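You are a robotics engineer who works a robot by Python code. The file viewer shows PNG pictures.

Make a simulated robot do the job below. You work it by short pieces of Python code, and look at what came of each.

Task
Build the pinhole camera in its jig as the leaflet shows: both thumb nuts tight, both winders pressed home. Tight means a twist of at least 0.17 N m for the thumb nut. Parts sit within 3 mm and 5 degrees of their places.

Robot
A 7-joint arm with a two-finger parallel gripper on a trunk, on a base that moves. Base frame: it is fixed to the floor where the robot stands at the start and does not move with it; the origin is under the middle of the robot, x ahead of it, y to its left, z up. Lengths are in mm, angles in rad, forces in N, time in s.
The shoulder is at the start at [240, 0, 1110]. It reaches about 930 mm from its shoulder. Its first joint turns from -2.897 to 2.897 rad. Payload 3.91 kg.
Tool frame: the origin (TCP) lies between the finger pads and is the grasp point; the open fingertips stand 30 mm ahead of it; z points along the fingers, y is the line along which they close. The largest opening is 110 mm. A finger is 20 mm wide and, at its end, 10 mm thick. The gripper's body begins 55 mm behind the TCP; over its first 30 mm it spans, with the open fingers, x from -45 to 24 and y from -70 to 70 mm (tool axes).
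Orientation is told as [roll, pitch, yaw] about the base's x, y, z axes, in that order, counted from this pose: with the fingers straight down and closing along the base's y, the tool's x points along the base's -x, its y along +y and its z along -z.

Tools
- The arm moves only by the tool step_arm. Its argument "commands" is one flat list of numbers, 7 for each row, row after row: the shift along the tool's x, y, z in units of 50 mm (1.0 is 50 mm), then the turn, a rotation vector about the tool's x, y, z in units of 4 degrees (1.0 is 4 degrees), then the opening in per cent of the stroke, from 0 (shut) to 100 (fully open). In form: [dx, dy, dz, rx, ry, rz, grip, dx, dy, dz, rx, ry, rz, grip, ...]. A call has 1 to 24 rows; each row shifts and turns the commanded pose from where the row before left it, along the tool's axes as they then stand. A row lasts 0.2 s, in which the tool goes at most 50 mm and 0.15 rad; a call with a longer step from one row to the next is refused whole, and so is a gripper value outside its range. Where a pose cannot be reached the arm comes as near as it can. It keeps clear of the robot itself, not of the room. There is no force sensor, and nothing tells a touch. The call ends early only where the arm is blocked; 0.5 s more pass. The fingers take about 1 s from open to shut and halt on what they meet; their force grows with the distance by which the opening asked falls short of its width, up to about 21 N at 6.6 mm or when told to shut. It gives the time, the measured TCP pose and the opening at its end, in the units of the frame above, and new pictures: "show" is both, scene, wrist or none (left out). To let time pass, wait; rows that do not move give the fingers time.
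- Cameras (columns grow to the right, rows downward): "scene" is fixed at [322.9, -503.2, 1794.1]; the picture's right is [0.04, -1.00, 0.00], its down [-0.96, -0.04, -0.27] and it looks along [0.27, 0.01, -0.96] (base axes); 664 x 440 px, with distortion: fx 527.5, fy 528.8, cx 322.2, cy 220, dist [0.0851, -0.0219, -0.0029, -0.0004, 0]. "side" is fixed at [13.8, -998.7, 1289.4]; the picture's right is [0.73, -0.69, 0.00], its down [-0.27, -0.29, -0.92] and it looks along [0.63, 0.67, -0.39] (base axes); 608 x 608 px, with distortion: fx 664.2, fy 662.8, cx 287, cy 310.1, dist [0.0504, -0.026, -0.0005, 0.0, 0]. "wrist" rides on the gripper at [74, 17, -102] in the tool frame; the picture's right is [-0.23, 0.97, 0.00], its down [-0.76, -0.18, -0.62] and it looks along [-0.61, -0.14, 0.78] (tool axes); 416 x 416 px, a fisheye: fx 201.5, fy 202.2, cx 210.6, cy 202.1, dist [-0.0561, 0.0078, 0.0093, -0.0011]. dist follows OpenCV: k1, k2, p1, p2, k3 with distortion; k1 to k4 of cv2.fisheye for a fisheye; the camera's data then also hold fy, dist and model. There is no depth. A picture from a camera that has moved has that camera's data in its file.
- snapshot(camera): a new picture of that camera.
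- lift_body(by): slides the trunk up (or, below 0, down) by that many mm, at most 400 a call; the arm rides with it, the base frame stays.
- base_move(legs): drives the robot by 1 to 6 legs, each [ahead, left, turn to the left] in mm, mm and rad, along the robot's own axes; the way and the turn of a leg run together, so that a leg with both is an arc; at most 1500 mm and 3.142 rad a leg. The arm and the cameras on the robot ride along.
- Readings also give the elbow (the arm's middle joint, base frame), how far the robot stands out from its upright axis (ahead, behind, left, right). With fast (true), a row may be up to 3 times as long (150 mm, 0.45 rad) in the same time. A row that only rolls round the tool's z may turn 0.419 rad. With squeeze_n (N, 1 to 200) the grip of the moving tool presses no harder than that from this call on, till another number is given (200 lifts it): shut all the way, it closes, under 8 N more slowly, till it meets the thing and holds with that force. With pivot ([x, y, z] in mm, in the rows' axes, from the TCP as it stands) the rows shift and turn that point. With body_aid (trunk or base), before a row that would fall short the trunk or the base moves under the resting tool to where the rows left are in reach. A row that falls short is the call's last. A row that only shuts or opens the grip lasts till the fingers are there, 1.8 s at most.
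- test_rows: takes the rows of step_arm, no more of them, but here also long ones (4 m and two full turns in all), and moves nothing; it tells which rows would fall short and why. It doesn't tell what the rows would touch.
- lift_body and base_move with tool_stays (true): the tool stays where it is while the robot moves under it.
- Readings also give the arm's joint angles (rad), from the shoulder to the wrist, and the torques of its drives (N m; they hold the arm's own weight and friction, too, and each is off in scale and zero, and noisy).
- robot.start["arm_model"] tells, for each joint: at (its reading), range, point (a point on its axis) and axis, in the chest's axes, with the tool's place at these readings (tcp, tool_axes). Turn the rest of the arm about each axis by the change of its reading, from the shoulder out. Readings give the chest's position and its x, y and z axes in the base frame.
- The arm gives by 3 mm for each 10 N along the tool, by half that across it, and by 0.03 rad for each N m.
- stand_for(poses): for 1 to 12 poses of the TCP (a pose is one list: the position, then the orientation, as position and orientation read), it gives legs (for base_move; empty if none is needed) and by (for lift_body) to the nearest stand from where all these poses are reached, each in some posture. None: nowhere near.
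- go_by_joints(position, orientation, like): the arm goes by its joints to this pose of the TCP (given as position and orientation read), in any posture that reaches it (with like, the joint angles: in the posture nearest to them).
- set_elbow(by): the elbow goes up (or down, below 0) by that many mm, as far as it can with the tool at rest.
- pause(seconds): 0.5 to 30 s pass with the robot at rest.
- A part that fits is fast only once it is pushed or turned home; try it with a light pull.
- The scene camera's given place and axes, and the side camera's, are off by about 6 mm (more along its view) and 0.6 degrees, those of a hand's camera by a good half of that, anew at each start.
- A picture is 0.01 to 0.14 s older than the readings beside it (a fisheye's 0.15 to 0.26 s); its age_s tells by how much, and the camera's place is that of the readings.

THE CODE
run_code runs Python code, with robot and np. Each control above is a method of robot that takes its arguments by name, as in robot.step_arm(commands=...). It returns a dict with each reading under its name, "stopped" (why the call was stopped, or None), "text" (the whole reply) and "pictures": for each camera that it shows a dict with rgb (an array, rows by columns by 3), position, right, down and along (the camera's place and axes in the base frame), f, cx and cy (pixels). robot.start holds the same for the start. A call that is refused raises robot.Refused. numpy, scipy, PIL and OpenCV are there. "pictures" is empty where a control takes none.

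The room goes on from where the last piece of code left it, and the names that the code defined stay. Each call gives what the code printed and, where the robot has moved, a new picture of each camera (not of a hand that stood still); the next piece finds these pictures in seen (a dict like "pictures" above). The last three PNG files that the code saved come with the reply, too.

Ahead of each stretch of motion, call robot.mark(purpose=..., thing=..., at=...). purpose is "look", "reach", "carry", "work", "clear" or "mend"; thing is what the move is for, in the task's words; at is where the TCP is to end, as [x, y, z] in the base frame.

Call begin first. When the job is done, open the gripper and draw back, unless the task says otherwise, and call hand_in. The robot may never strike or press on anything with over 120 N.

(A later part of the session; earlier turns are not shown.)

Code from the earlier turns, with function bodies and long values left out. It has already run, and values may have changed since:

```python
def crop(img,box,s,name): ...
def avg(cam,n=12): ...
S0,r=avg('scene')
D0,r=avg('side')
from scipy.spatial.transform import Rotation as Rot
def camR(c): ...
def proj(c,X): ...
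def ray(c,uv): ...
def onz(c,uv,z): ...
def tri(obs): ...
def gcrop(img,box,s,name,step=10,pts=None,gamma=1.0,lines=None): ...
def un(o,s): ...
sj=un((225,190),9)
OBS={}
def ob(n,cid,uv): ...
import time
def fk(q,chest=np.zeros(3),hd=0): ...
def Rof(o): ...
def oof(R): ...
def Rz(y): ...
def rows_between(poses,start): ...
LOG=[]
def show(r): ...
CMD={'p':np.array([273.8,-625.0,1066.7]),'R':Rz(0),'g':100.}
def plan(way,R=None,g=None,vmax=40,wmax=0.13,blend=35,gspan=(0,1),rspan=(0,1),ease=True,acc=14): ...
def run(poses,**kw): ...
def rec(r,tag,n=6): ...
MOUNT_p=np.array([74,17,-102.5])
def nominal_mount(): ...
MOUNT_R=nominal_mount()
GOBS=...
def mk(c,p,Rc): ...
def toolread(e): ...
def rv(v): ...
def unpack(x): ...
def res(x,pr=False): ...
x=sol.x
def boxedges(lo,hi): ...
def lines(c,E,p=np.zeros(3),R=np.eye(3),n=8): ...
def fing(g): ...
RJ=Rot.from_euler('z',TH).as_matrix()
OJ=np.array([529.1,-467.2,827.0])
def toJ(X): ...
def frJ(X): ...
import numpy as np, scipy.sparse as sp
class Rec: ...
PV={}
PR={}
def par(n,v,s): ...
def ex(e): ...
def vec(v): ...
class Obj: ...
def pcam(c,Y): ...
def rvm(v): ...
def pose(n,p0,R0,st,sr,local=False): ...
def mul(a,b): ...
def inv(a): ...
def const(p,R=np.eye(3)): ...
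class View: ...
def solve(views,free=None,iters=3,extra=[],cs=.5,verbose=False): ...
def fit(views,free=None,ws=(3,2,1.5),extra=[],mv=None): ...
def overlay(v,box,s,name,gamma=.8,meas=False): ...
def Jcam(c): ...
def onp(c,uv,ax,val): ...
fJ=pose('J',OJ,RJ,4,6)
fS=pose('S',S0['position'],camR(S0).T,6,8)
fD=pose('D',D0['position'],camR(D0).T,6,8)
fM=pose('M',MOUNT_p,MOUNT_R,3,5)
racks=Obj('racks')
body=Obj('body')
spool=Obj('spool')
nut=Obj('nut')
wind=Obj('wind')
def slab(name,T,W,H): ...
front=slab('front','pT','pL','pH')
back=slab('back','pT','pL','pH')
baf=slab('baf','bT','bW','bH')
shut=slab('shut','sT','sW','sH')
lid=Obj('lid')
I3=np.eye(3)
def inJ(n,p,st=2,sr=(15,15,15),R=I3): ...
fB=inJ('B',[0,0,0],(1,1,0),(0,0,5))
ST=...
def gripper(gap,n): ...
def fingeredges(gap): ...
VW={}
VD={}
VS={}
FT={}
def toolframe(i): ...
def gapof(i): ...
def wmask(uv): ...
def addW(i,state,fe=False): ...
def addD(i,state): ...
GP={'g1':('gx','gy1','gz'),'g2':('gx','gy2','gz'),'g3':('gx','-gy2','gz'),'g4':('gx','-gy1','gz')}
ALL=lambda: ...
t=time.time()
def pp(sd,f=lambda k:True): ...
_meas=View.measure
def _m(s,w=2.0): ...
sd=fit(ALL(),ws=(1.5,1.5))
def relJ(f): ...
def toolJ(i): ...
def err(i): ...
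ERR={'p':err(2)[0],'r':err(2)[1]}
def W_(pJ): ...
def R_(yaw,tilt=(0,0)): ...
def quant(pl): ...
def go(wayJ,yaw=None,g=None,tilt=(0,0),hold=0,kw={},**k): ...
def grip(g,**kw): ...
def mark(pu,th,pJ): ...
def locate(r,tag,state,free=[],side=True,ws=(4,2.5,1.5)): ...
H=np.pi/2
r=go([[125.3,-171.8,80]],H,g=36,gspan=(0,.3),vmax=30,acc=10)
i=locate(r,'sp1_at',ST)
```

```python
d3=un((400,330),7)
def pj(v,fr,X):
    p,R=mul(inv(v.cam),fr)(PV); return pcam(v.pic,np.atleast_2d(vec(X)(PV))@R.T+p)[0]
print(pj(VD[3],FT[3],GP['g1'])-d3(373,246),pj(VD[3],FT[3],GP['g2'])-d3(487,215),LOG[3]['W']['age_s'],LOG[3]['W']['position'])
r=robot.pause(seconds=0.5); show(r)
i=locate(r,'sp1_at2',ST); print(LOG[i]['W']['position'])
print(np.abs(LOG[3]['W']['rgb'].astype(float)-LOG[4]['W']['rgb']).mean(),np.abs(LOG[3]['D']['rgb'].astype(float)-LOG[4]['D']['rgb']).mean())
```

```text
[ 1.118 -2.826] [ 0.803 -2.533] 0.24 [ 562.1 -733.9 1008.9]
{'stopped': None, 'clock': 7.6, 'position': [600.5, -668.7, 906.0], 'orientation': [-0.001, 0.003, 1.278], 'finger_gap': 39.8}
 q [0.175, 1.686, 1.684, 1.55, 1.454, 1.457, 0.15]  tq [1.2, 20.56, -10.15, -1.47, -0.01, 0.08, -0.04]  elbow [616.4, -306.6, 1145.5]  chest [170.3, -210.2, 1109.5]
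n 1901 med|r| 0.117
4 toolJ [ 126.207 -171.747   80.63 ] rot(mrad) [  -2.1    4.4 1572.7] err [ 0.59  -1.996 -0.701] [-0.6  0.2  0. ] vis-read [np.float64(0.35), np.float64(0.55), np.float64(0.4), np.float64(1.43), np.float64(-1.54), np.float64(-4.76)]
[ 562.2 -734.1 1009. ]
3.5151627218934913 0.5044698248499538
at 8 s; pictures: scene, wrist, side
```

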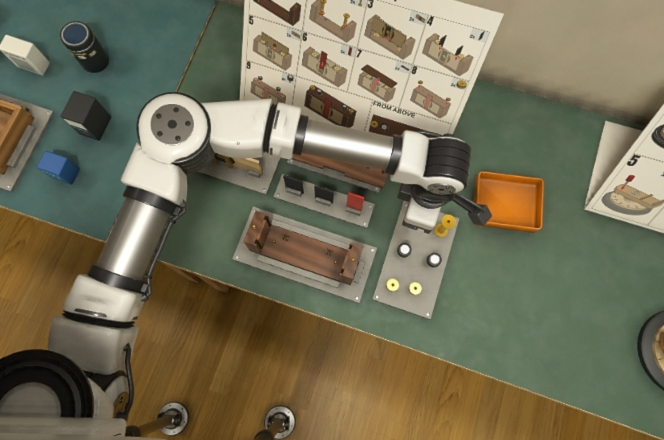

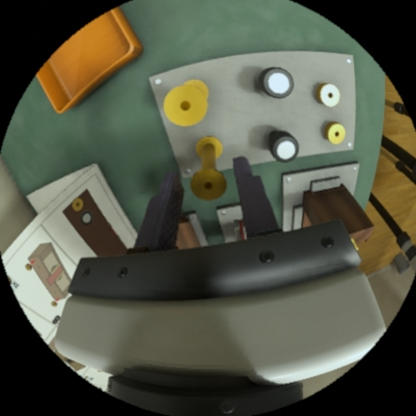

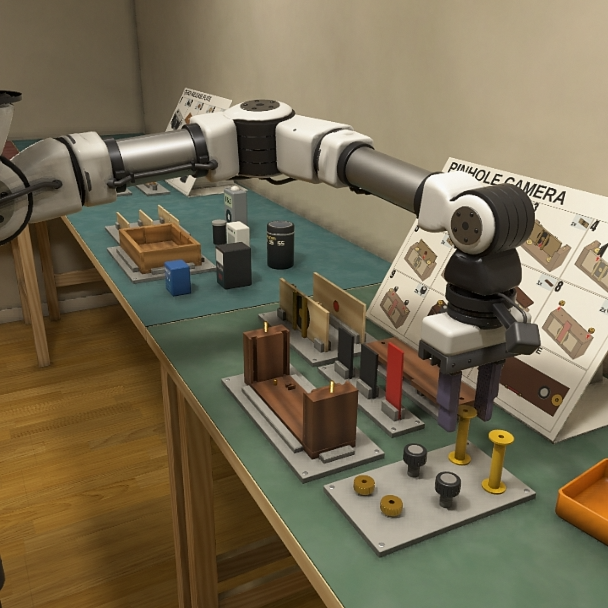

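```python
for i in(1,2,3):
    fu=pose(f'U{i}',*FT[i](PV),5,20)
    VW[i]=View(f'W{i}',LOG[i]['W'],mul(fu,fM),list(ST.values())+[(gripper(gapof(i),i),fu)],wmask)
del VD[3]; del VW[3]
addW(4,ST,True)
for n,k,uv in GOBS:
    if k[0]=='W': VW[4].point(FT[4],GP[n],uv,.8)
VD[4].point(FT[4],GP['g1'],d3(373,246),.4); VD[4].point(FT[4],GP['g2'],d3(487,215),.4); VD[4].M=[]; VD[4].measure=lambda *a:None
sd=fit(ALL(),ws=(2,1.5)); pp(sd)
print(toolJ(4),err(4),err(2),relJ(ST['sp1'][1])[0])
```

```text
n 4023 med|r| 0.108
ju=54.22(0.12)  jv=124.75(0.20)  bl0=84.99(0.23)  bl1=134.85(0.23)  bl2=-95.16(0.25)  bl3=94.59(0.34)  pn0=85.13(0.35)  pn1=214.93(0.41)  pn2=109.16(0.46)  pn3=308.79(0.55)  sm0=-39.89(0.19)  sm1=159.72(0.27)  sm2=-254.67(0.35)  sm3=-145.22(0.24)  lr0=159.69(0.34)  lr1=229.32(0.77)  lr2=-95.07(0.38)  lr3=94.53(0.51)  bu=29.45(0.07)  bv=99.88(0.17)  bi=76.24(0.22)  bf=9.69(0.20)  bh=77.81(0.18)  gi=19.00(1.00)  gd=81.00(1.00)  sv=89.95(0.22)  sh=91.82(0.47)  pv=60.09(0.22)  ph=17.00(0.62)  spR=12.41(0.05)  spr=5.81(0.06)  spH=65.23(0.18)  spt=1.86(0.23)  sph=2.69(0.06)  nR=11.01(0.06)  nH=10.73(0.25)  nh=2.29(0.07)  wR=12.66(0.05)  wc=8.19(0.05)  pL=80.12(0.28)  pT=2.57(0.09)  pH=67.29(0.32)  bW=17.70(0.17)  bT=1.49(0.40)  bH=67.16(0.26)  sW=14.70(0.15)  sT=1.15(0.46)  sH=96.69(0.34)  lu=29.60(0.19)  lv=99.92(0.24)  lt=7.63(0.22)  lh=2.75(0.11)  ln=21.44(0.34)  lm=24.28(0.31)  fw=9.69(0.37)  fz=29.95(0.30)  fo=0.48(0.11)  gx=22.31(0.42)  gy1=45.82(0.20)  gy2=25.14(0.19)  gz=-63.45(0.56)  J_x=-0.38(0.57)  J_y=-0.30(0.56)  J_z=-0.64(0.80)  J_a=0.56(1.86)  J_b=1.56(1.53)  J_c=2.29(1.63)  S_x=7.23(1.94)  S_y=-3.92(2.05)  S_z=2.60(1.33)  S_a=-0.88(2.19)  S_b=7.37(2.11)  S_c=-6.39(1.59)  D_x=1.37(1.10)  D_y=3.35(1.12)  D_z=1.95(1.25)  D_a=-6.30(1.75)  D_b=2.82(1.40)  D_c=0.18(1.54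)  M_x=-0.94(0.45)  M_y=3.09(0.21)  M_z=4.42(0.54)  M_a=-4.52(1.39)  M_b=1.20(1.99)  M_c=4.84(1.53)  B_x=0.39(0.13)  B_y=0.29(0.18)  B_c=-1.66(1.05)  sp1_x=-0.69(0.23)  sp1_y=0.29(0.28)  sp1_z=-0.00(0.01)  sp1_a=-1.15(2.06)  sp1_b=-2.39(1.89)  sp2_x=-0.83(0.25)  sp2_y=0.21(0.33)  sp2_z=0.00(0.01)  sp2_a=-1.77(1.78)  sp2_b=-0.59(1.93)  n1_x=-0.73(0.17)  n1_y=-0.07(0.28)  n1_z=-0.41(0.17)  n1_a=0.42(2.97)  n1_b=0.11(2.97)  n2_x=-0.78(0.19)  n2_y=0.25(0.31)  n2_z=-0.46(0.17)  n2_a=0.44(2.97)  n2_b=0.06(2.97)  w1_x=-0.69(0.18)  w1_y=0.17(0.28)  w1_z=-0.16(0.21)  w1_a=-2.02(8.51)  w1_b=-0.25(8.08)  w2_x=-0.75(0.21)  w2_y=0.25(0.33)  w2_z=-0.07(0.21)  w2_a=-1.54(7.78)  w2_b=1.52(8.41)  fr_x=-0.32(0.38)  fr_y=-0.10(0.49)  fr_z=0.00(0.01)  fr_a=0.15(1.78)  fr_b=-5.40(5.72)  fr_c=-1.54(2.13)  bk_x=-0.26(0.53)  bk_y=-0.15(0.52)  bk_z=-0.00(0.01)  bk_a=0.16(1.95)  bk_b=-2.92(7.38)  bk_c=1.05(2.26)  b1_x=0.49(0.56)  b1_y=0.47(0.40)  b1_z=0.00(0.01)  b1_a=-0.07(1.97)  b1_b=-18.96(10.44)  b1_c=4.92(12.88)  b2_x=-0.63(0.59)  b2_y=-0.00(0.29)  b2_z=0.00(0.01)  b2_a=0.04(1.95)  b2_b=-3.63(10.75)  b2_c=9.46(12.71)  sht_x=-0.40(0.75)  sht_y=0.24(0.27)  sht_z=0.00(0.01)  sht_a=-0.55(1.87)  sht_b=-30.72(9.08)  sht_c=1.91(14.78)  lid_x=-0.86(0.32)  lid_y=-0.06(0.25)  lid_z=-0.05(0.22)  lid_a=0.26(1.39)  lid_b=-0.58(1.92)  lid_c=-0.47(1.87)  T0_x=-0.38(0.47)  T0_y=0.19(0.51)  T0_z=-0.44(0.44)  T0_a=0.41(1.39)  T0_b=0.59(1.34)  T0_c=0.19(1.39)  T1_x=-0.01(0.47)  T1_y=0.08(0.54)  T1_z=0.09(0.44)  T1_a=0.01(1.43)  T1_b=0.01(1.49)  T1_c=-0.14(1.45)  T2_x=0.11(0.55)  T2_y=-0.27(0.47)  T2_z=-0.13(0.43)  T2_a=0.13(1.49)  T2_b=0.06(1.45)  T2_c=0.10(1.48)  T4_x=0.19(0.47)  T4_y=0.01(0.45)  T4_z=0.43(0.42)  T4_a=0.41(1.35)  T4_b=-0.65(1.27)  T4_c=-0.01(1.33)  U1_x=1.11(1.39)  U1_y=0.61(1.71)  U1_z=1.79(1.27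)  U1_a=-2.94(4.87)  U1_b=6.44(4.54)  U1_c=-0.47(3.59)  U2_x=0.08(0.50)  U2_y=-0.32(0.50)  U2_z=-0.13(0.47)  U2_a=-0.77(2.07)  U2_b=2.35(1.85)  U2_c=6.36(1.50)
(array([ 126.383, -171.637,   80.472]), array([-0.002,  0.004,  1.575])) (array([ 0.422, -2.544, -0.674]), array([-0.002,  0.001,  0.005])) (array([-0.175, -1.779, -1.324]), array([ 0.005,  0.001, -0.004])) [ 125.313 -171.712   -0.   ]
at 8 s; pictures: none, as the robot has not moved
```

```python
ERR.update(p=err(4)[0],r=np.array([.001,.001,.001]))
def nudge(dJ,drot=(0,0,0),g=None):
    p,R=fJ(PV); return (CMD['p']+R@np.array(dJ,float),Rot.from_rotvec(R@np.array(drot,float)).as_matrix()@CMD['R'],CMD['g'] if g is None else g)
a=nudge([-1,0,0],g=28); r=run([a,(a[0],a[1],0)])
GAP=r['finger_gap']
mark('carry','spool',[0.4,60.3,91])
r=go([[125.3,-171.7,170],[0.4,52,170],[0.4,58,135]],H,hold=2,blend=45)
ST1=dict(ST); del ST1['sp1']
def held(name,obj,p,R,st=2,sr=30):
    fh=pose(name,p,R,st,sr)
    return fh
Rh=Rz(H).T  # J axes seen from the tool at yaw 90
h1=held('h1',spool,[0,0,80.5],Rh)
i=locate(r,'sp1_over',lambda i:{**ST1,'h':(spool,mul(toolframe(i),h1))},free=['h1'])
print('spool in J',relJ(mul(FT[i],h1)))
overlay(VW[i],(120,20,330,250),6,'a.png'); overlay(VD[i],(215,230,365,430),6,'b.png')
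```

```text
{'stopped': None, 'clock': 8.5, 'position': [598.5, -666.1, 907.5], 'orientation': [-0.001, 0.004, 1.275], 'finger_gap': 23.8}
 q [0.171, 1.686, 1.684, 1.559, 1.454, 1.456, 0.148]  tq [1.05, 19.64, -10.04, -1.34, 0.01, 0.1, 0.01]  elbow [616.9, -304.9, 1147.3]  chest [170.3, -210.2, 1109.5]
 cmd [ 598.43  -665.698  907.282] [-0.001  0.002  1.275]  read-cmd [ 0.07  -0.402  0.218]
{'stopped': None, 'clock': 11.3, 'position': [544.2, -410.3, 961.4], 'orientation': [-0.001, 0.004, 1.275], 'finger_gap': 22.5}
 q [-0.565, 1.742, 1.471, 2.347, 1.379, 1.518, 0.082]  tq [1.25, 14.18, -8.44, -2.18, -0.04, 0.17, 0.01]  elbow [587.2, -52.7, 1182.4]  chest [170.8, -210.1, 1112.2]
 cmd [ 545.769 -409.659  962.035] [0.    0.001 1.275]  read-cmd [-1.569 -0.641 -0.635]
n 2092 med|r| 0.115
5 toolJ [ -1.372  59.053 135.158] rot(mrad) [   0.1    3.6 1568. ] err [-0.966 -1.021 -0.513] [-2.5  2.1 -1.8] vis-read [np.float64(0.59), np.float64(-0.14), np.float64(-0.1), np.float64(0.35), np.float64(0.93), np.float64(-1.43)]
h1_x=1.15(0.25)  h1_y=-5.59(0.12)  h1_z=1.32(0.31)  h1_a=87.95(2.31)  h1_b=5.93(3.89)  h1_c=0.04(29.97)
spool in J (array([ 4.208, 57.592, 53.347]), array([[ 0.996,  0.003, -0.088],
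       [-0.002,  1.   ,  0.01 ],
       [ 0.088, -0.01 ,  0.996]]))
at 11 s; pictures: scene, wrist, side, a.png, b.png
```

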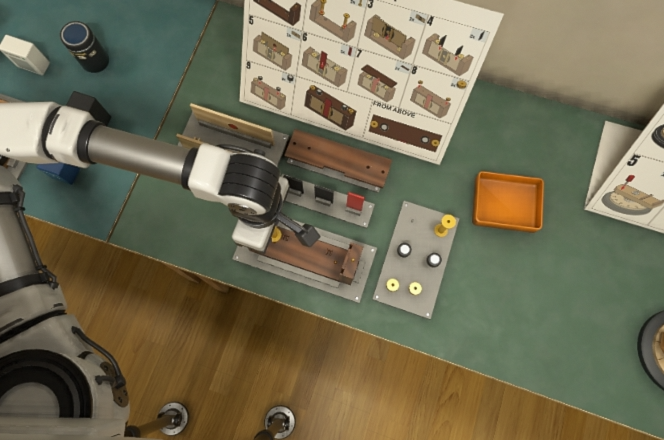

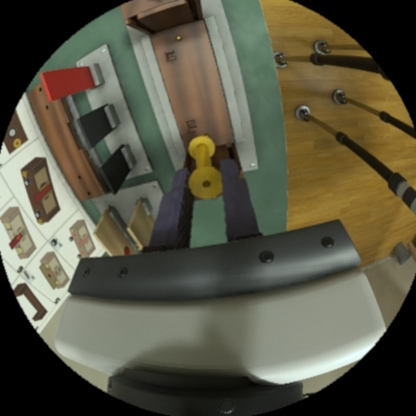

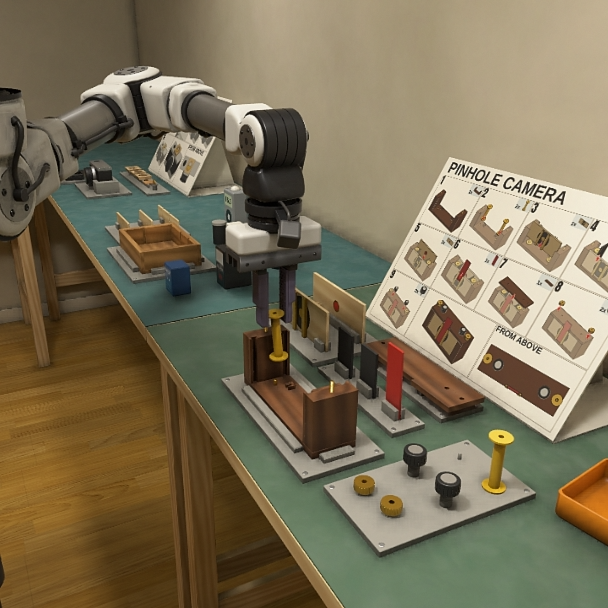

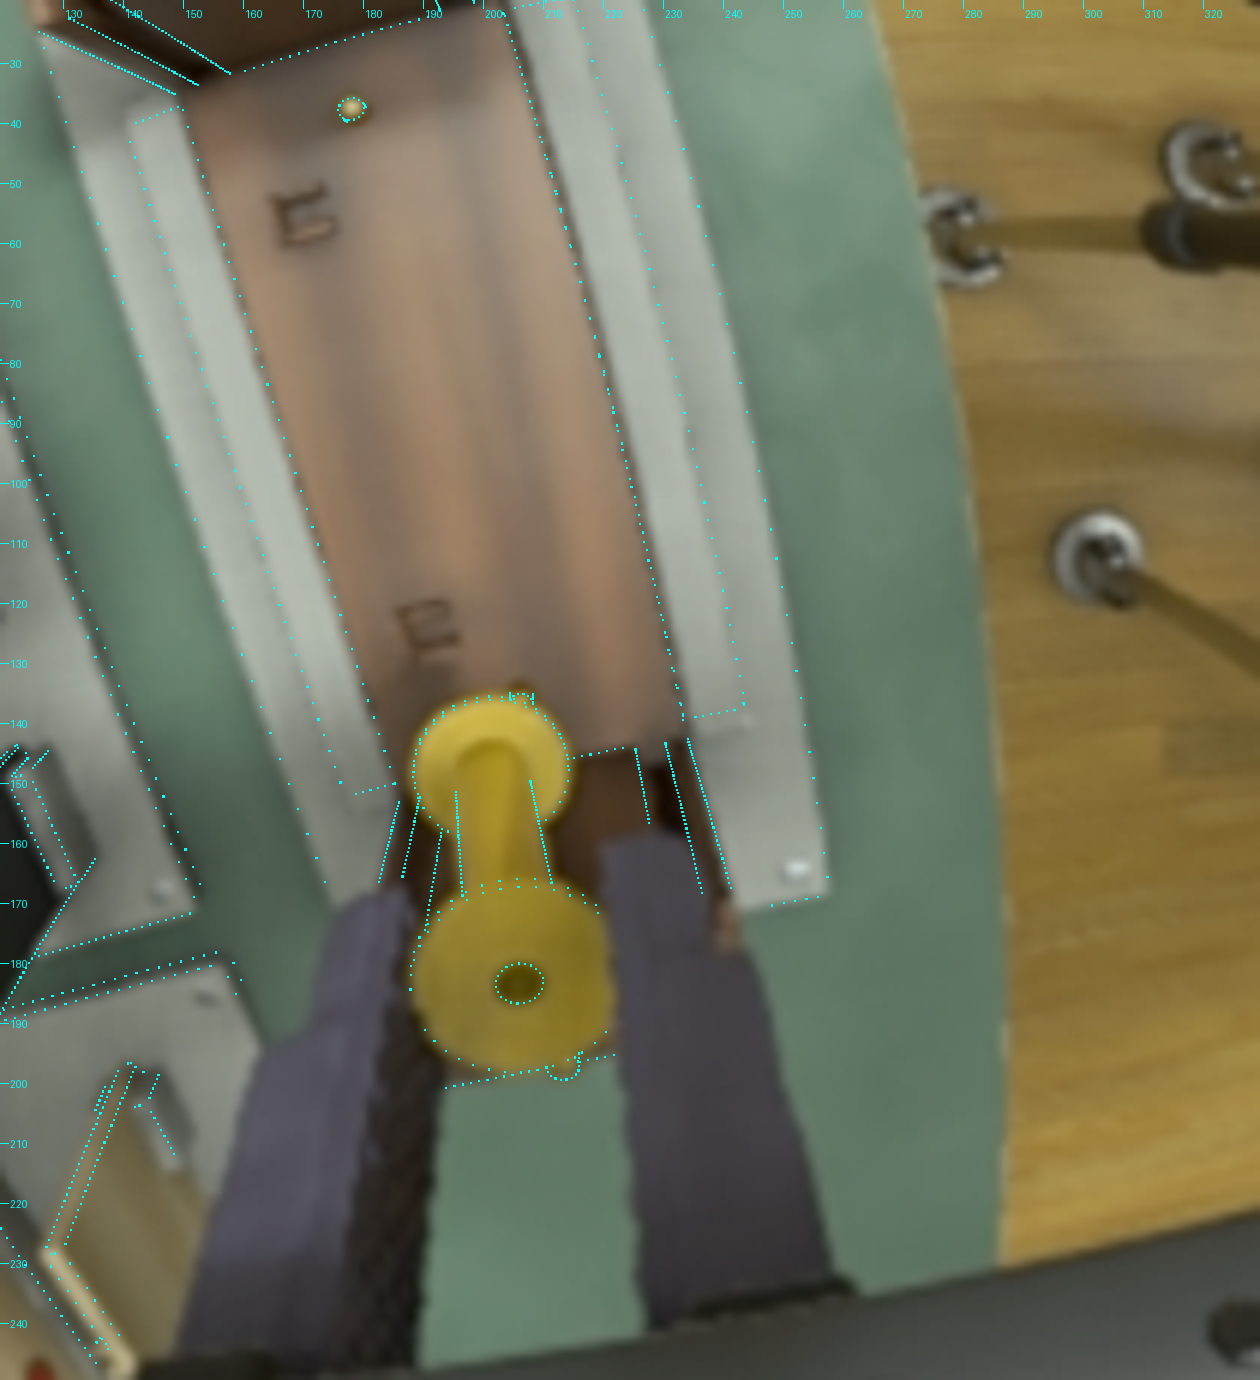

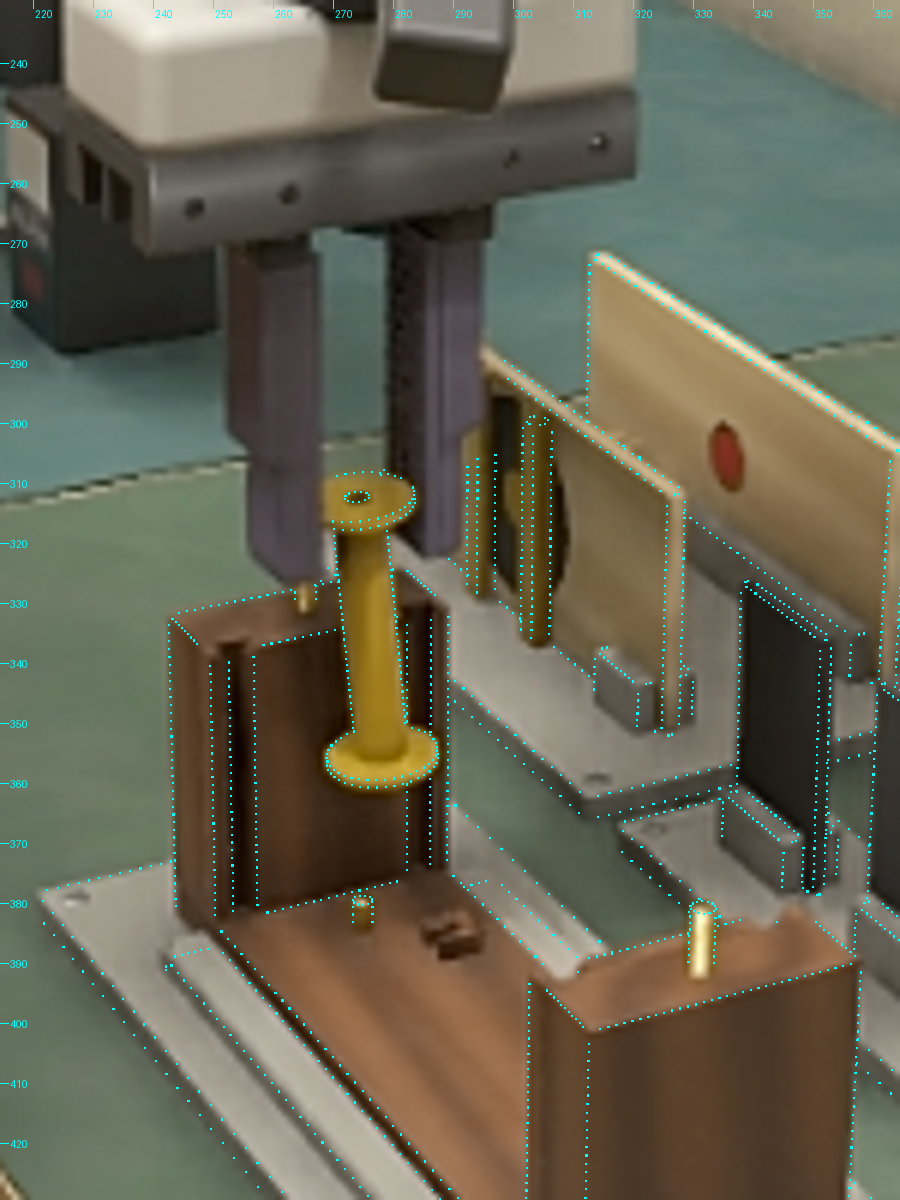

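```python
def toolfor(h,pJ,RJ_=np.eye(3)):
    ph,Rh_=h(PV); Rt=RJ_@Rh_.T; return np.array(pJ,float)-Rt@ph,Rt
def cmdof(pt,Rt):
    p,R=fJ(PV); return p+R@pt-ERR['p'],Rot.from_rotvec(-ERR['r']).as_matrix()@R@Rt
def carry(h,wayJ,RJ_=np.eye(3),g=None,hold=2,kw={},**k):
    c=[cmdof(*toolfor(h,w,RJ_)) for w in wayJ]
    pl=quant(plan([a for a,b in c],R=c[-1][1],g=g,**k)); pl+=[pl[-1]]*hold
    return run(pl,**kw)
def partJ(i,h):
    p,R=relJ(mul(FT[i],h)); return p,(Rot.from_matrix(R).as_rotvec()*1e3).round(1)
def inB(X):
    p,R=relJ(fB); return p+R@np.array(X,float)
def repose(name,h,st=1,sr=20):
    return pose(name,*h(PV),st,sr)
ERR.update(p=np.array([-.3,-.7,-.3]),r=np.array([-.001,.001,0]))
pin=inB([0,60.05,0]); print(pin)
r=carry(h1,[[pin[0],pin[1],22]],vmax=12,acc=5,rspan=(0,.7))
h1b=repose('h1b',h1)
i=locate(r,'sp1_pin',lambda i:{**ST1,'h':(spool,mul(toolframe(i),h1b))},free=['h1b'])
print('spool in J',partJ(i,h1b))
overlay(VW[i],(150,90,270,220),10,'a.png'); overlay(VD[i],(235,300,315,400),12,'b.png')
```

```text
[ 0.493 60.342 -0.   ]
{'stopped': None, 'clock': 12.7, 'position': [547.0, -410.3, 931.1], 'orientation': [0.087, -0.01, 1.273], 'finger_gap': 22.5}
 q [-0.538, 1.7, 1.562, 2.293, 1.384, 1.513, 0.12]  tq [0.97, 14.16, -8.92, -1.13, 0.01, 0.17, -0.01]  elbow [595.7, -57.6, 1159.6]  chest [170.8, -210.1, 1112.1]
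 cmd [ 548.954 -409.111  930.655] [ 0.089 -0.007  1.275]  read-cmd [-1.954 -1.189  0.445]
n 2042 med|r| 0.116
6 toolJ [  1.97   59.724 104.847] rot(mrad) [  84.3  -10.3 1567.6] err [-0.806 -1.884  0.551] [ 2.1 -3.8 -3. ] vis-read [np.float64(0.39), np.float64(-0.04), np.float64(0.72), np.float64(0.09), np.float64(-0.16), np.float64(0.23)]
h1b_x=-0.06(0.23)  h1b_y=-0.10(0.12)  h1b_z=0.57(0.28)  h1b_a=-1.59(2.48)  h1b_b=7.02(4.22)  h1b_c=0.38(19.93)
spool in J (array([ 0.706, 59.491, 22.272]), array([-2.7, -2.1, -2.8]))
at 13 s; pictures: scene, wrist, side, a.png, b.png
```

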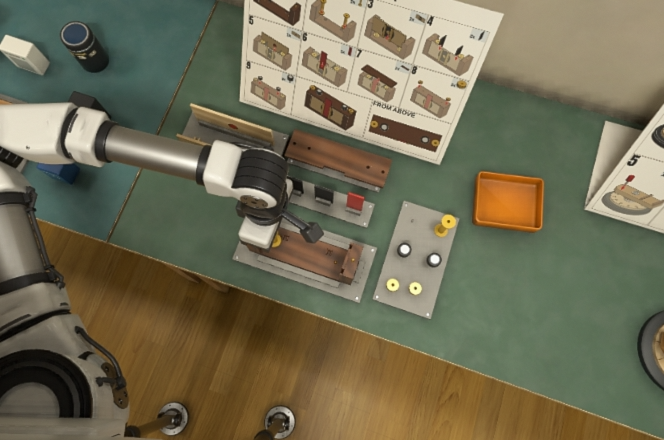

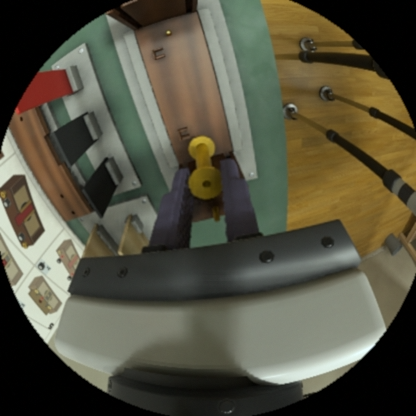

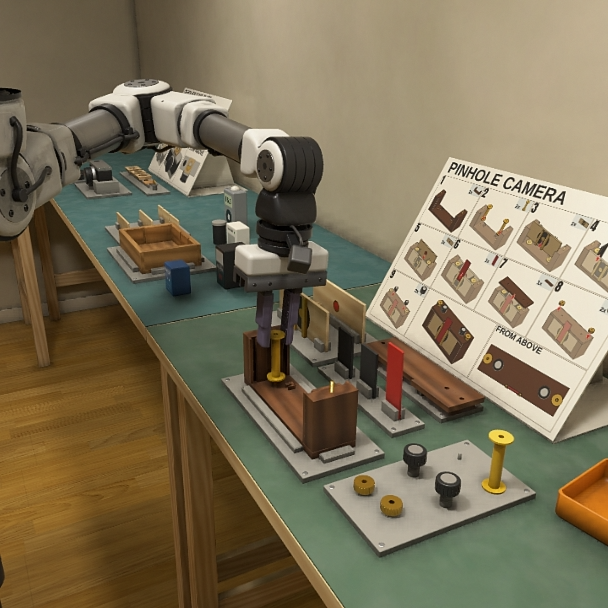

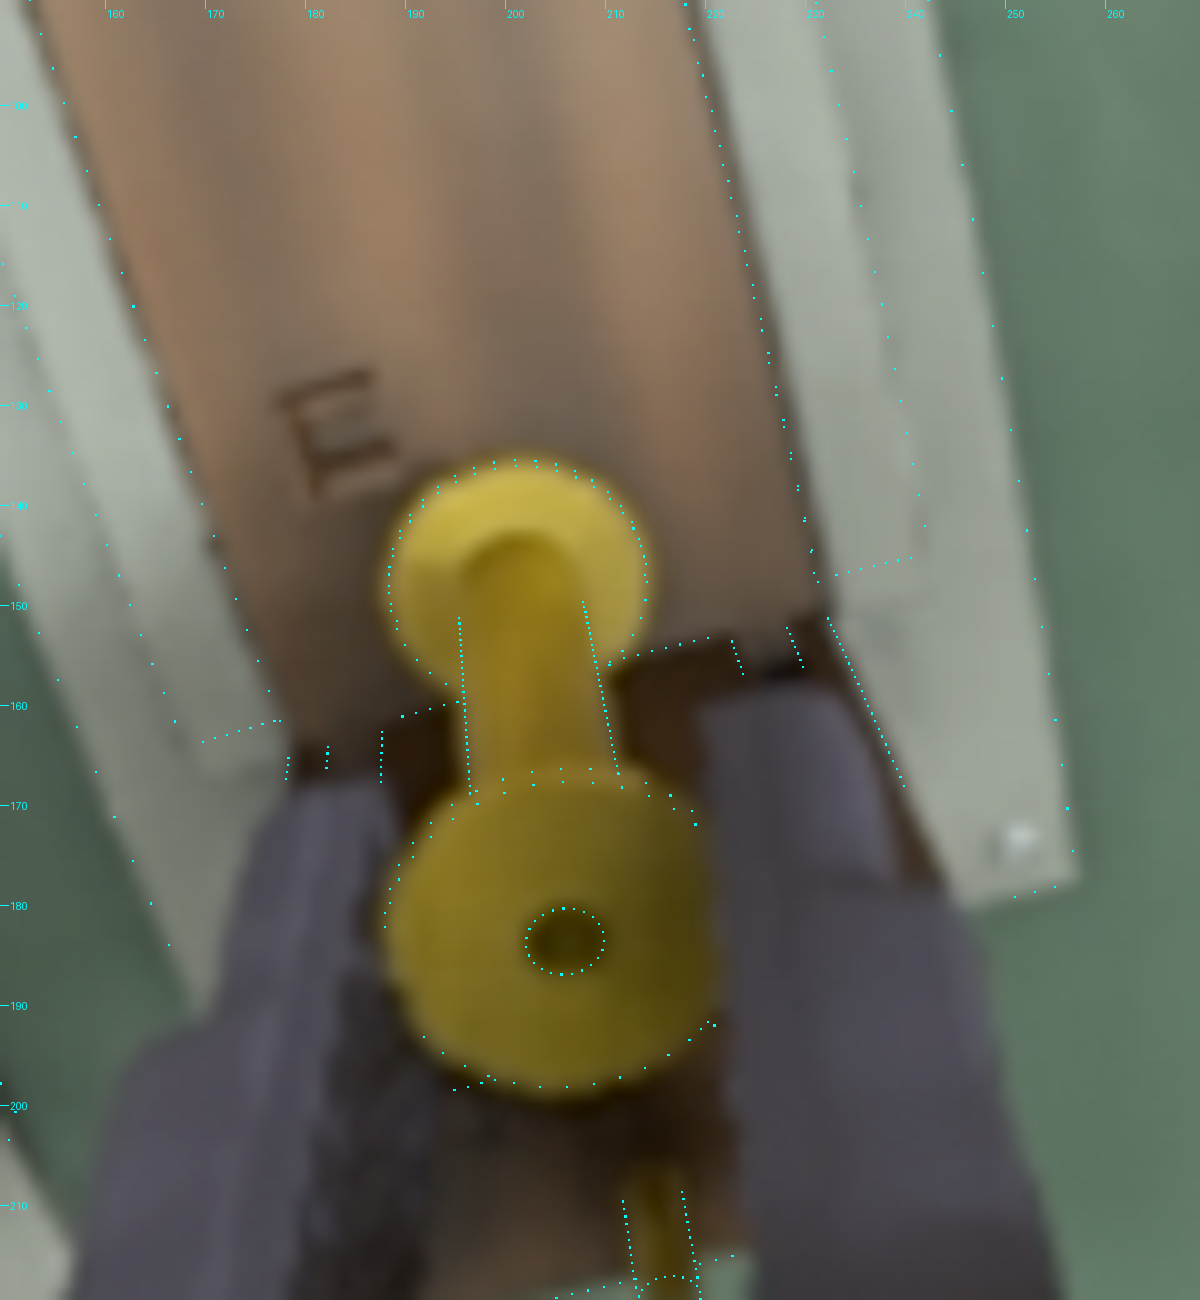

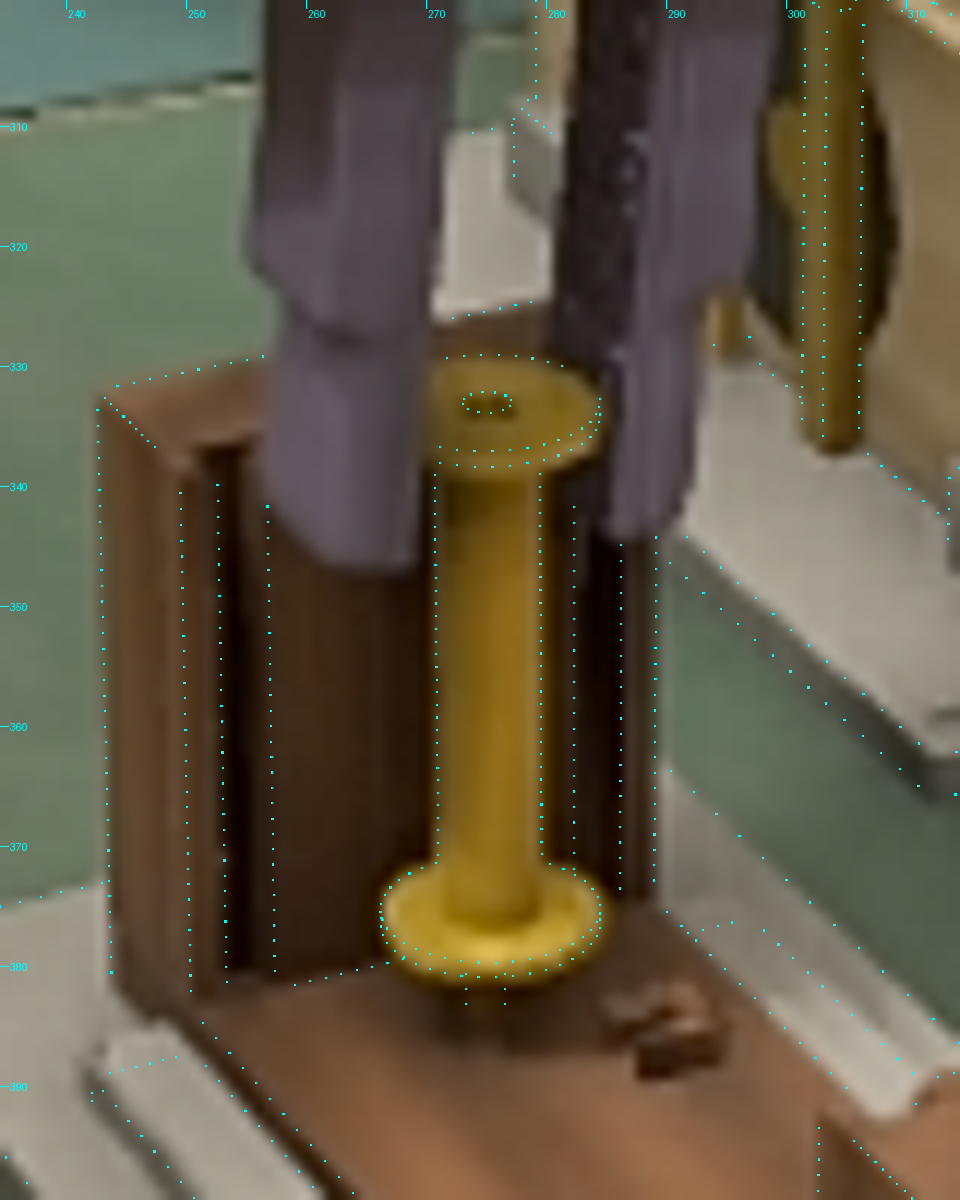

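```python
for i in(5,6):
    VD[i].objs=[o for o in VD[i].objs if o[0] is spool and o[1] is not ST['sp2'][1] or o[0].name=='grip']
d5=un((215,230),6)
for n,uv in dict(g1=(194,208),g2=(289,194),g3=(513,157),g4=(599,143)).items(): VD[5].point(FT[5],GP[n],d5(*uv),.4)
sd=fit(ALL(),ws=(1.5,1.5)); pp(sd,lambda k:k[:2] in('B_','M_','J_','T6','T5','bu','bv','bi','bf','pv','sp'))
pin=inB([0,60.05,PV['bf']]); ps,rs=partJ(6,h1b); print(pin,ps,rs)
def steps(dJs,drot=(0,0,0),g=None,hold=2,**kw):
    p,R=fJ(PV); pl=[]
    for k,d in enumerate(dJs):
        pl.append((CMD['p']+R@np.array(d,float),Rot.from_rotvec(R@np.array(drot,float)).as_matrix()@CMD['R'],CMD['g'] if g is None else g))
    return run(pl+[pl[-1]]*hold,**kw)
d=pin-ps
r=steps([[d[0],d[1],z] for z in(-1.5,-3.5,-5,-6.5,-8.5,-10.5,d[2])])
h1c=repose('h1c',h1b,2,40)
i=locate(r,'sp1_down',lambda i:{**ST1,'h':(spool,mul(toolframe(i),h1c))},free=['h1c'])
print('spool in J',partJ(i,h1c))
overlay(VW[i],(150,90,270,220),10,'a.png'); overlay(VD[i],(235,300,315,400),12,'b.png')
```

```text
n 5502 med|r| 0.113
n 5528 med|r| 0.114
bu=29.46(0.06)  bv=99.79(0.14)  bi=76.40(0.14)  bf=9.78(0.19)  pv=60.00(0.17)  spR=12.47(0.04)  spr=6.02(0.04)  spH=65.12(0.17)  spt=1.91(0.19)  sph=2.69(0.05)  J_x=-0.66(0.38)  J_y=-0.35(0.46)  J_z=-0.54(0.57)  J_a=0.47(1.48)  J_b=1.59(1.29)  J_c=2.47(1.34)  M_x=-0.83(0.40)  M_y=3.04(0.18)  M_z=4.05(0.47)  M_a=-5.33(1.19)  M_b=1.04(1.65)  M_c=4.81(1.30)  B_x=0.28(0.08)  B_y=0.24(0.14)  B_c=-1.52(0.76)  sp1_x=-0.62(0.21)  sp1_y=0.43(0.26)  sp1_z=0.00(0.01)  sp1_a=-0.75(2.06)  sp1_b=-2.32(1.87)  sp2_x=-0.77(0.23)  sp2_y=0.32(0.30)  sp2_z=0.00(0.01)  sp2_a=-1.32(1.73)  sp2_b=-0.77(1.90)  T5_x=0.30(0.34)  T5_y=-0.12(0.34)  T5_z=-0.28(0.36)  T5_a=0.37(1.09)  T5_b=0.77(1.02)  T5_c=-0.78(0.95)  T6_x=0.10(0.34)  T6_y=0.00(0.34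)  T6_z=0.51(0.36)  T6_a=-0.03(1.13)  T6_b=-0.18(1.07)  T6_c=0.69(0.95)
[ 0.372 60.294  9.782] [ 0.66  59.7   22.131] [-2.3 -2.  -2.5]
{'stopped': None, 'clock': 14.6, 'position': [549.0, -410.0, 918.7], 'orientation': [0.092, -0.007, 1.274], 'finger_gap': 22.5}
 q [-0.539, 1.684, 1.592, 2.292, 1.408, 1.499, 0.127]  tq [1.31, 14.46, -8.49, -0.97, -0.06, 0.13, 0.0]  elbow [593.2, -57.8, 1152.7]  chest [170.8, -210.1, 1112.2]
 cmd [ 548.832 -408.453  918.307] [ 0.089 -0.007  1.275]  read-cmd [ 0.168 -1.547  0.393]
n 2000 med|r| 0.111
7 toolJ [ 2.465 60.948 92.249] rot(mrad) [  90.6   -7.4 1568.6] err [-0.161 -1.548  0.393] [ 1.1  3.1 -1.8] vis-read [np.float64(-0.31), np.float64(-0.72), np.float64(0.28), np.float64(0.08), np.float64(0.06), np.float64(-1.25)]
h1c_x=-0.06(0.22)  h1c_y=-0.03(0.11)  h1c_z=-0.43(0.27)  h1c_a=1.51(2.49)  h1c_b=-3.83(5.21)  h1c_c=-0.66(39.84)
spool in J (array([ 0.715, 60.673, 10.27 ]), array([-1.2,  2.8, -1.4]))
at 15 s; pictures: scene, wrist, side, a.png, b.png
```

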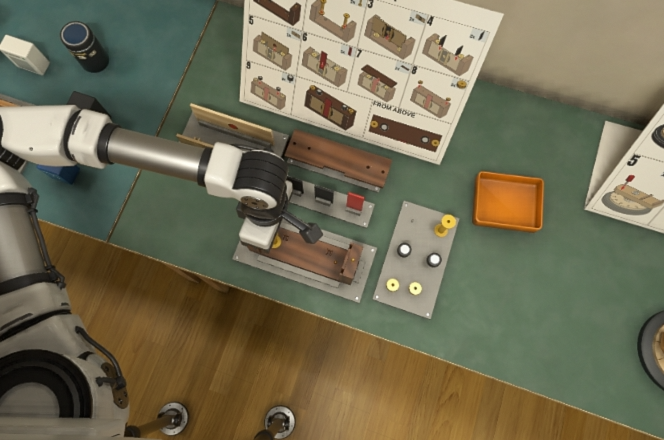

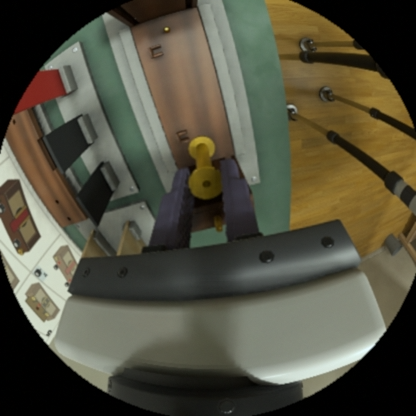

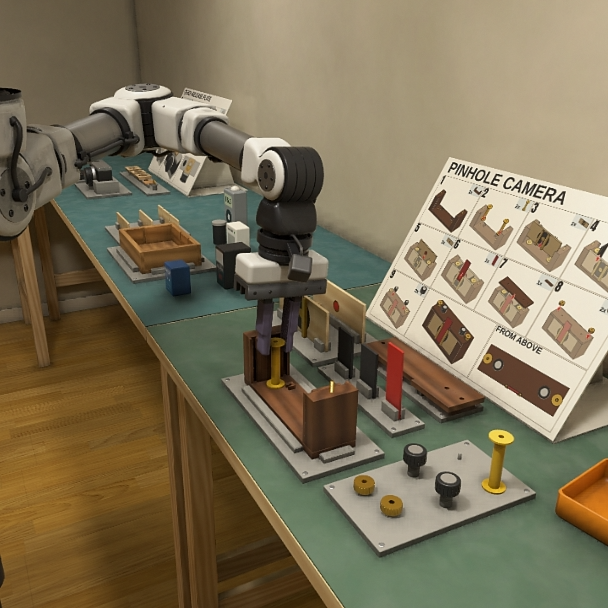

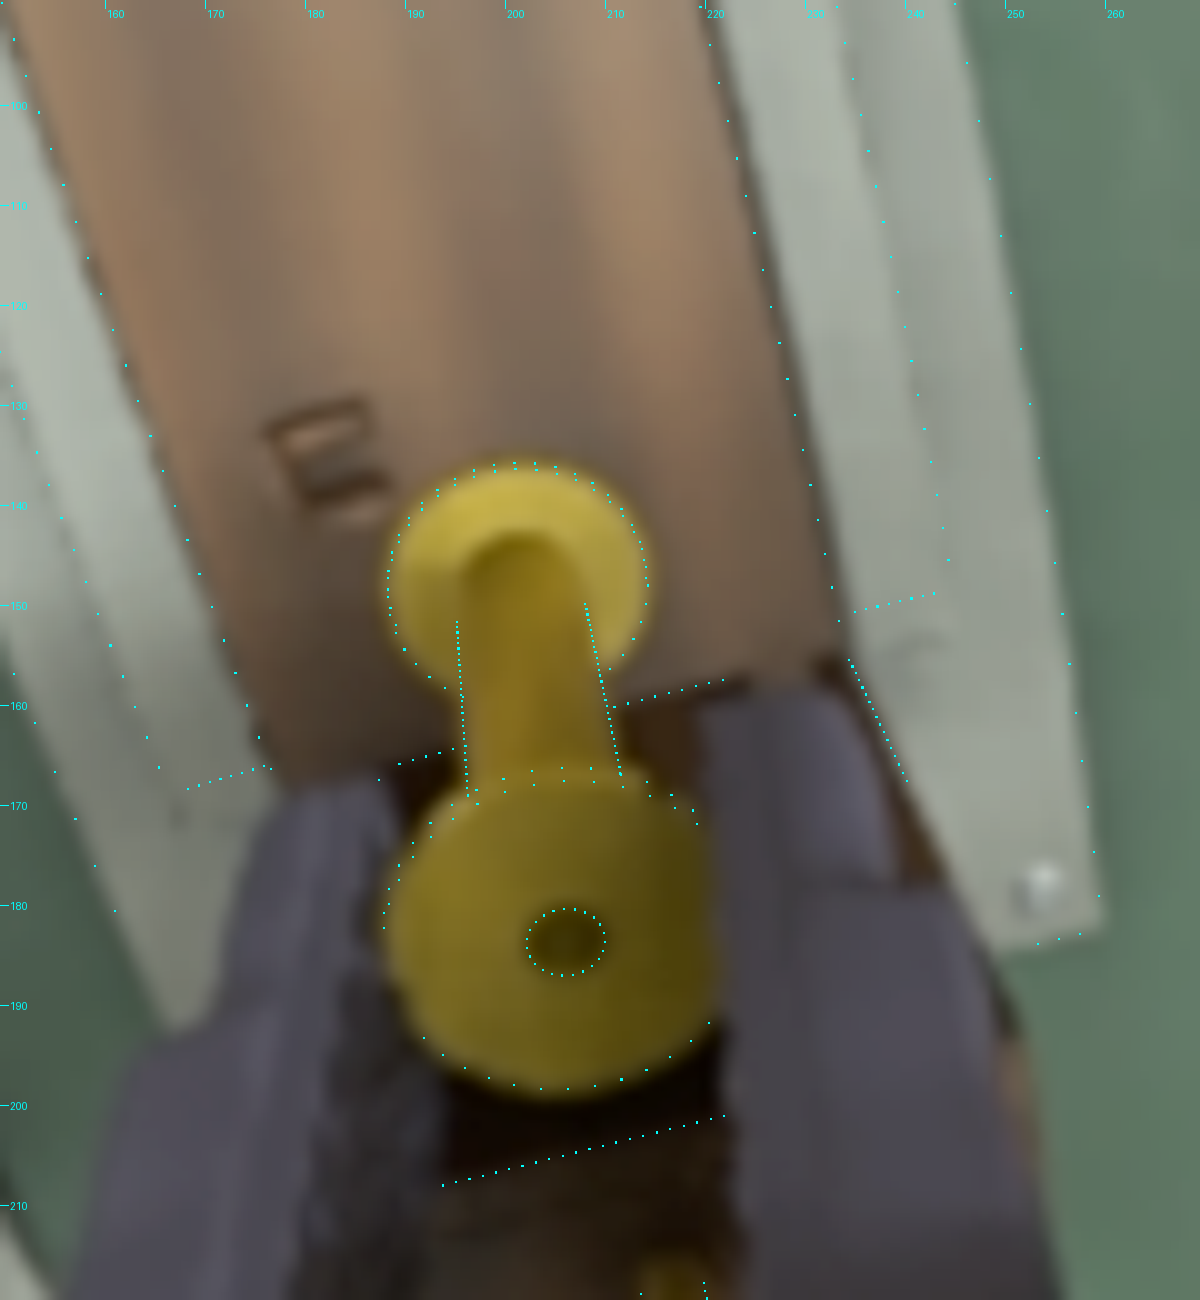

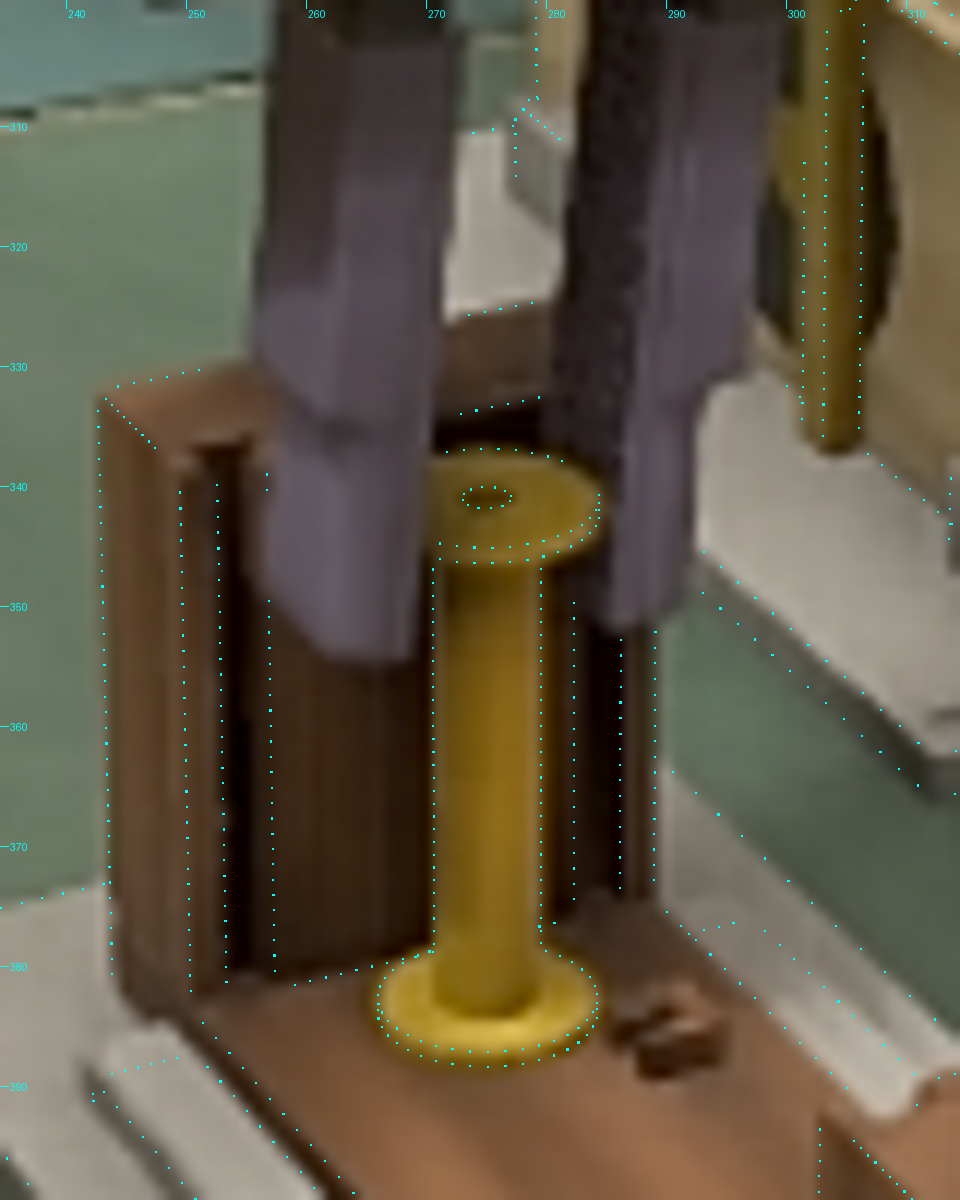

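```python
mark('clear','spool',[0.5,60.5,140])
r=grip(36)
mark('reach','spool',[125.2,-227.7,80])
ERR.update(p=np.array([0,-1.4,-.3]),r=np.array([0,.001,0]))
r=go([[3,60.5,150],[125.2,-227.7,150],[125.2,-227.7,80]],H,hold=2,rspan=(.1,.7),blend=40)
ST['sp1']=(spool,mul(fB,pose('sp1B',[0,60,9.8],I3,(.6,.6,.3),(15,15,0))))
i=locate(r,'sp2_at',ST,free=['sp1B'])
print(relJ(ST['sp2'][1])[0])
overlay(VD[i],(235,300,545,520),4.5,'b.png')
```

```text
{'stopped': None, 'clock': 15.4, 'position': [549.0, -410.0, 918.7], 'orientation': [0.092, -0.007, 1.274], 'finger_gap': 39.6}
 q [-0.539, 1.684, 1.592, 2.292, 1.408, 1.499, 0.127]  tq [1.24, 14.54, -8.53, -0.98, -0.06, 0.13, -0.02]  elbow [593.2, -57.8, 1152.7]  chest [170.8, -210.1, 1112.1]
 cmd [ 548.832 -408.453  918.307] [ 0.089 -0.007  1.275]  read-cmd [ 0.168 -1.547  0.393]
{'stopped': None, 'clock': 18.5, 'position': [583.1, -719.6, 906.7], 'orientation': [0.004, 0.002, 1.276], 'finger_gap': 39.6}
 q [0.332, 1.669, 1.693, 1.386, 1.449, 1.47, 0.161]  tq [0.73, 21.68, -9.92, -1.41, 0.11, 0.08, -0.06]  elbow [599.2, -358.7, 1142.6]  chest [170.8, -210.1, 1112.2]
 cmd [ 582.127 -720.463  906.551] [ 0.001 -0.     1.276]  read-cmd [0.973 0.863 0.149]
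n 1704 med|r| 0.121
8 toolJ [ 125.778 -226.301   80.723] rot(mrad) [   2.4   -0.8 1571.1] err [ 0.961 -0.23   0.422] [1.5 3.1 0.3] vis-read [np.float64(-0.34), np.float64(0.29), np.float64(-0.2), np.float64(0.42), np.float64(0.17), np.float64(0.22)]
sp1B_x=0.32(0.26)  sp1B_y=0.43(0.43)  sp1B_z=0.24(0.24)  sp1B_a=2.28(8.00)  sp1B_b=-0.42(5.44)
[ 125.226 -227.682    0.001]
at 19 s; pictures: scene, wrist, side, b.png
```

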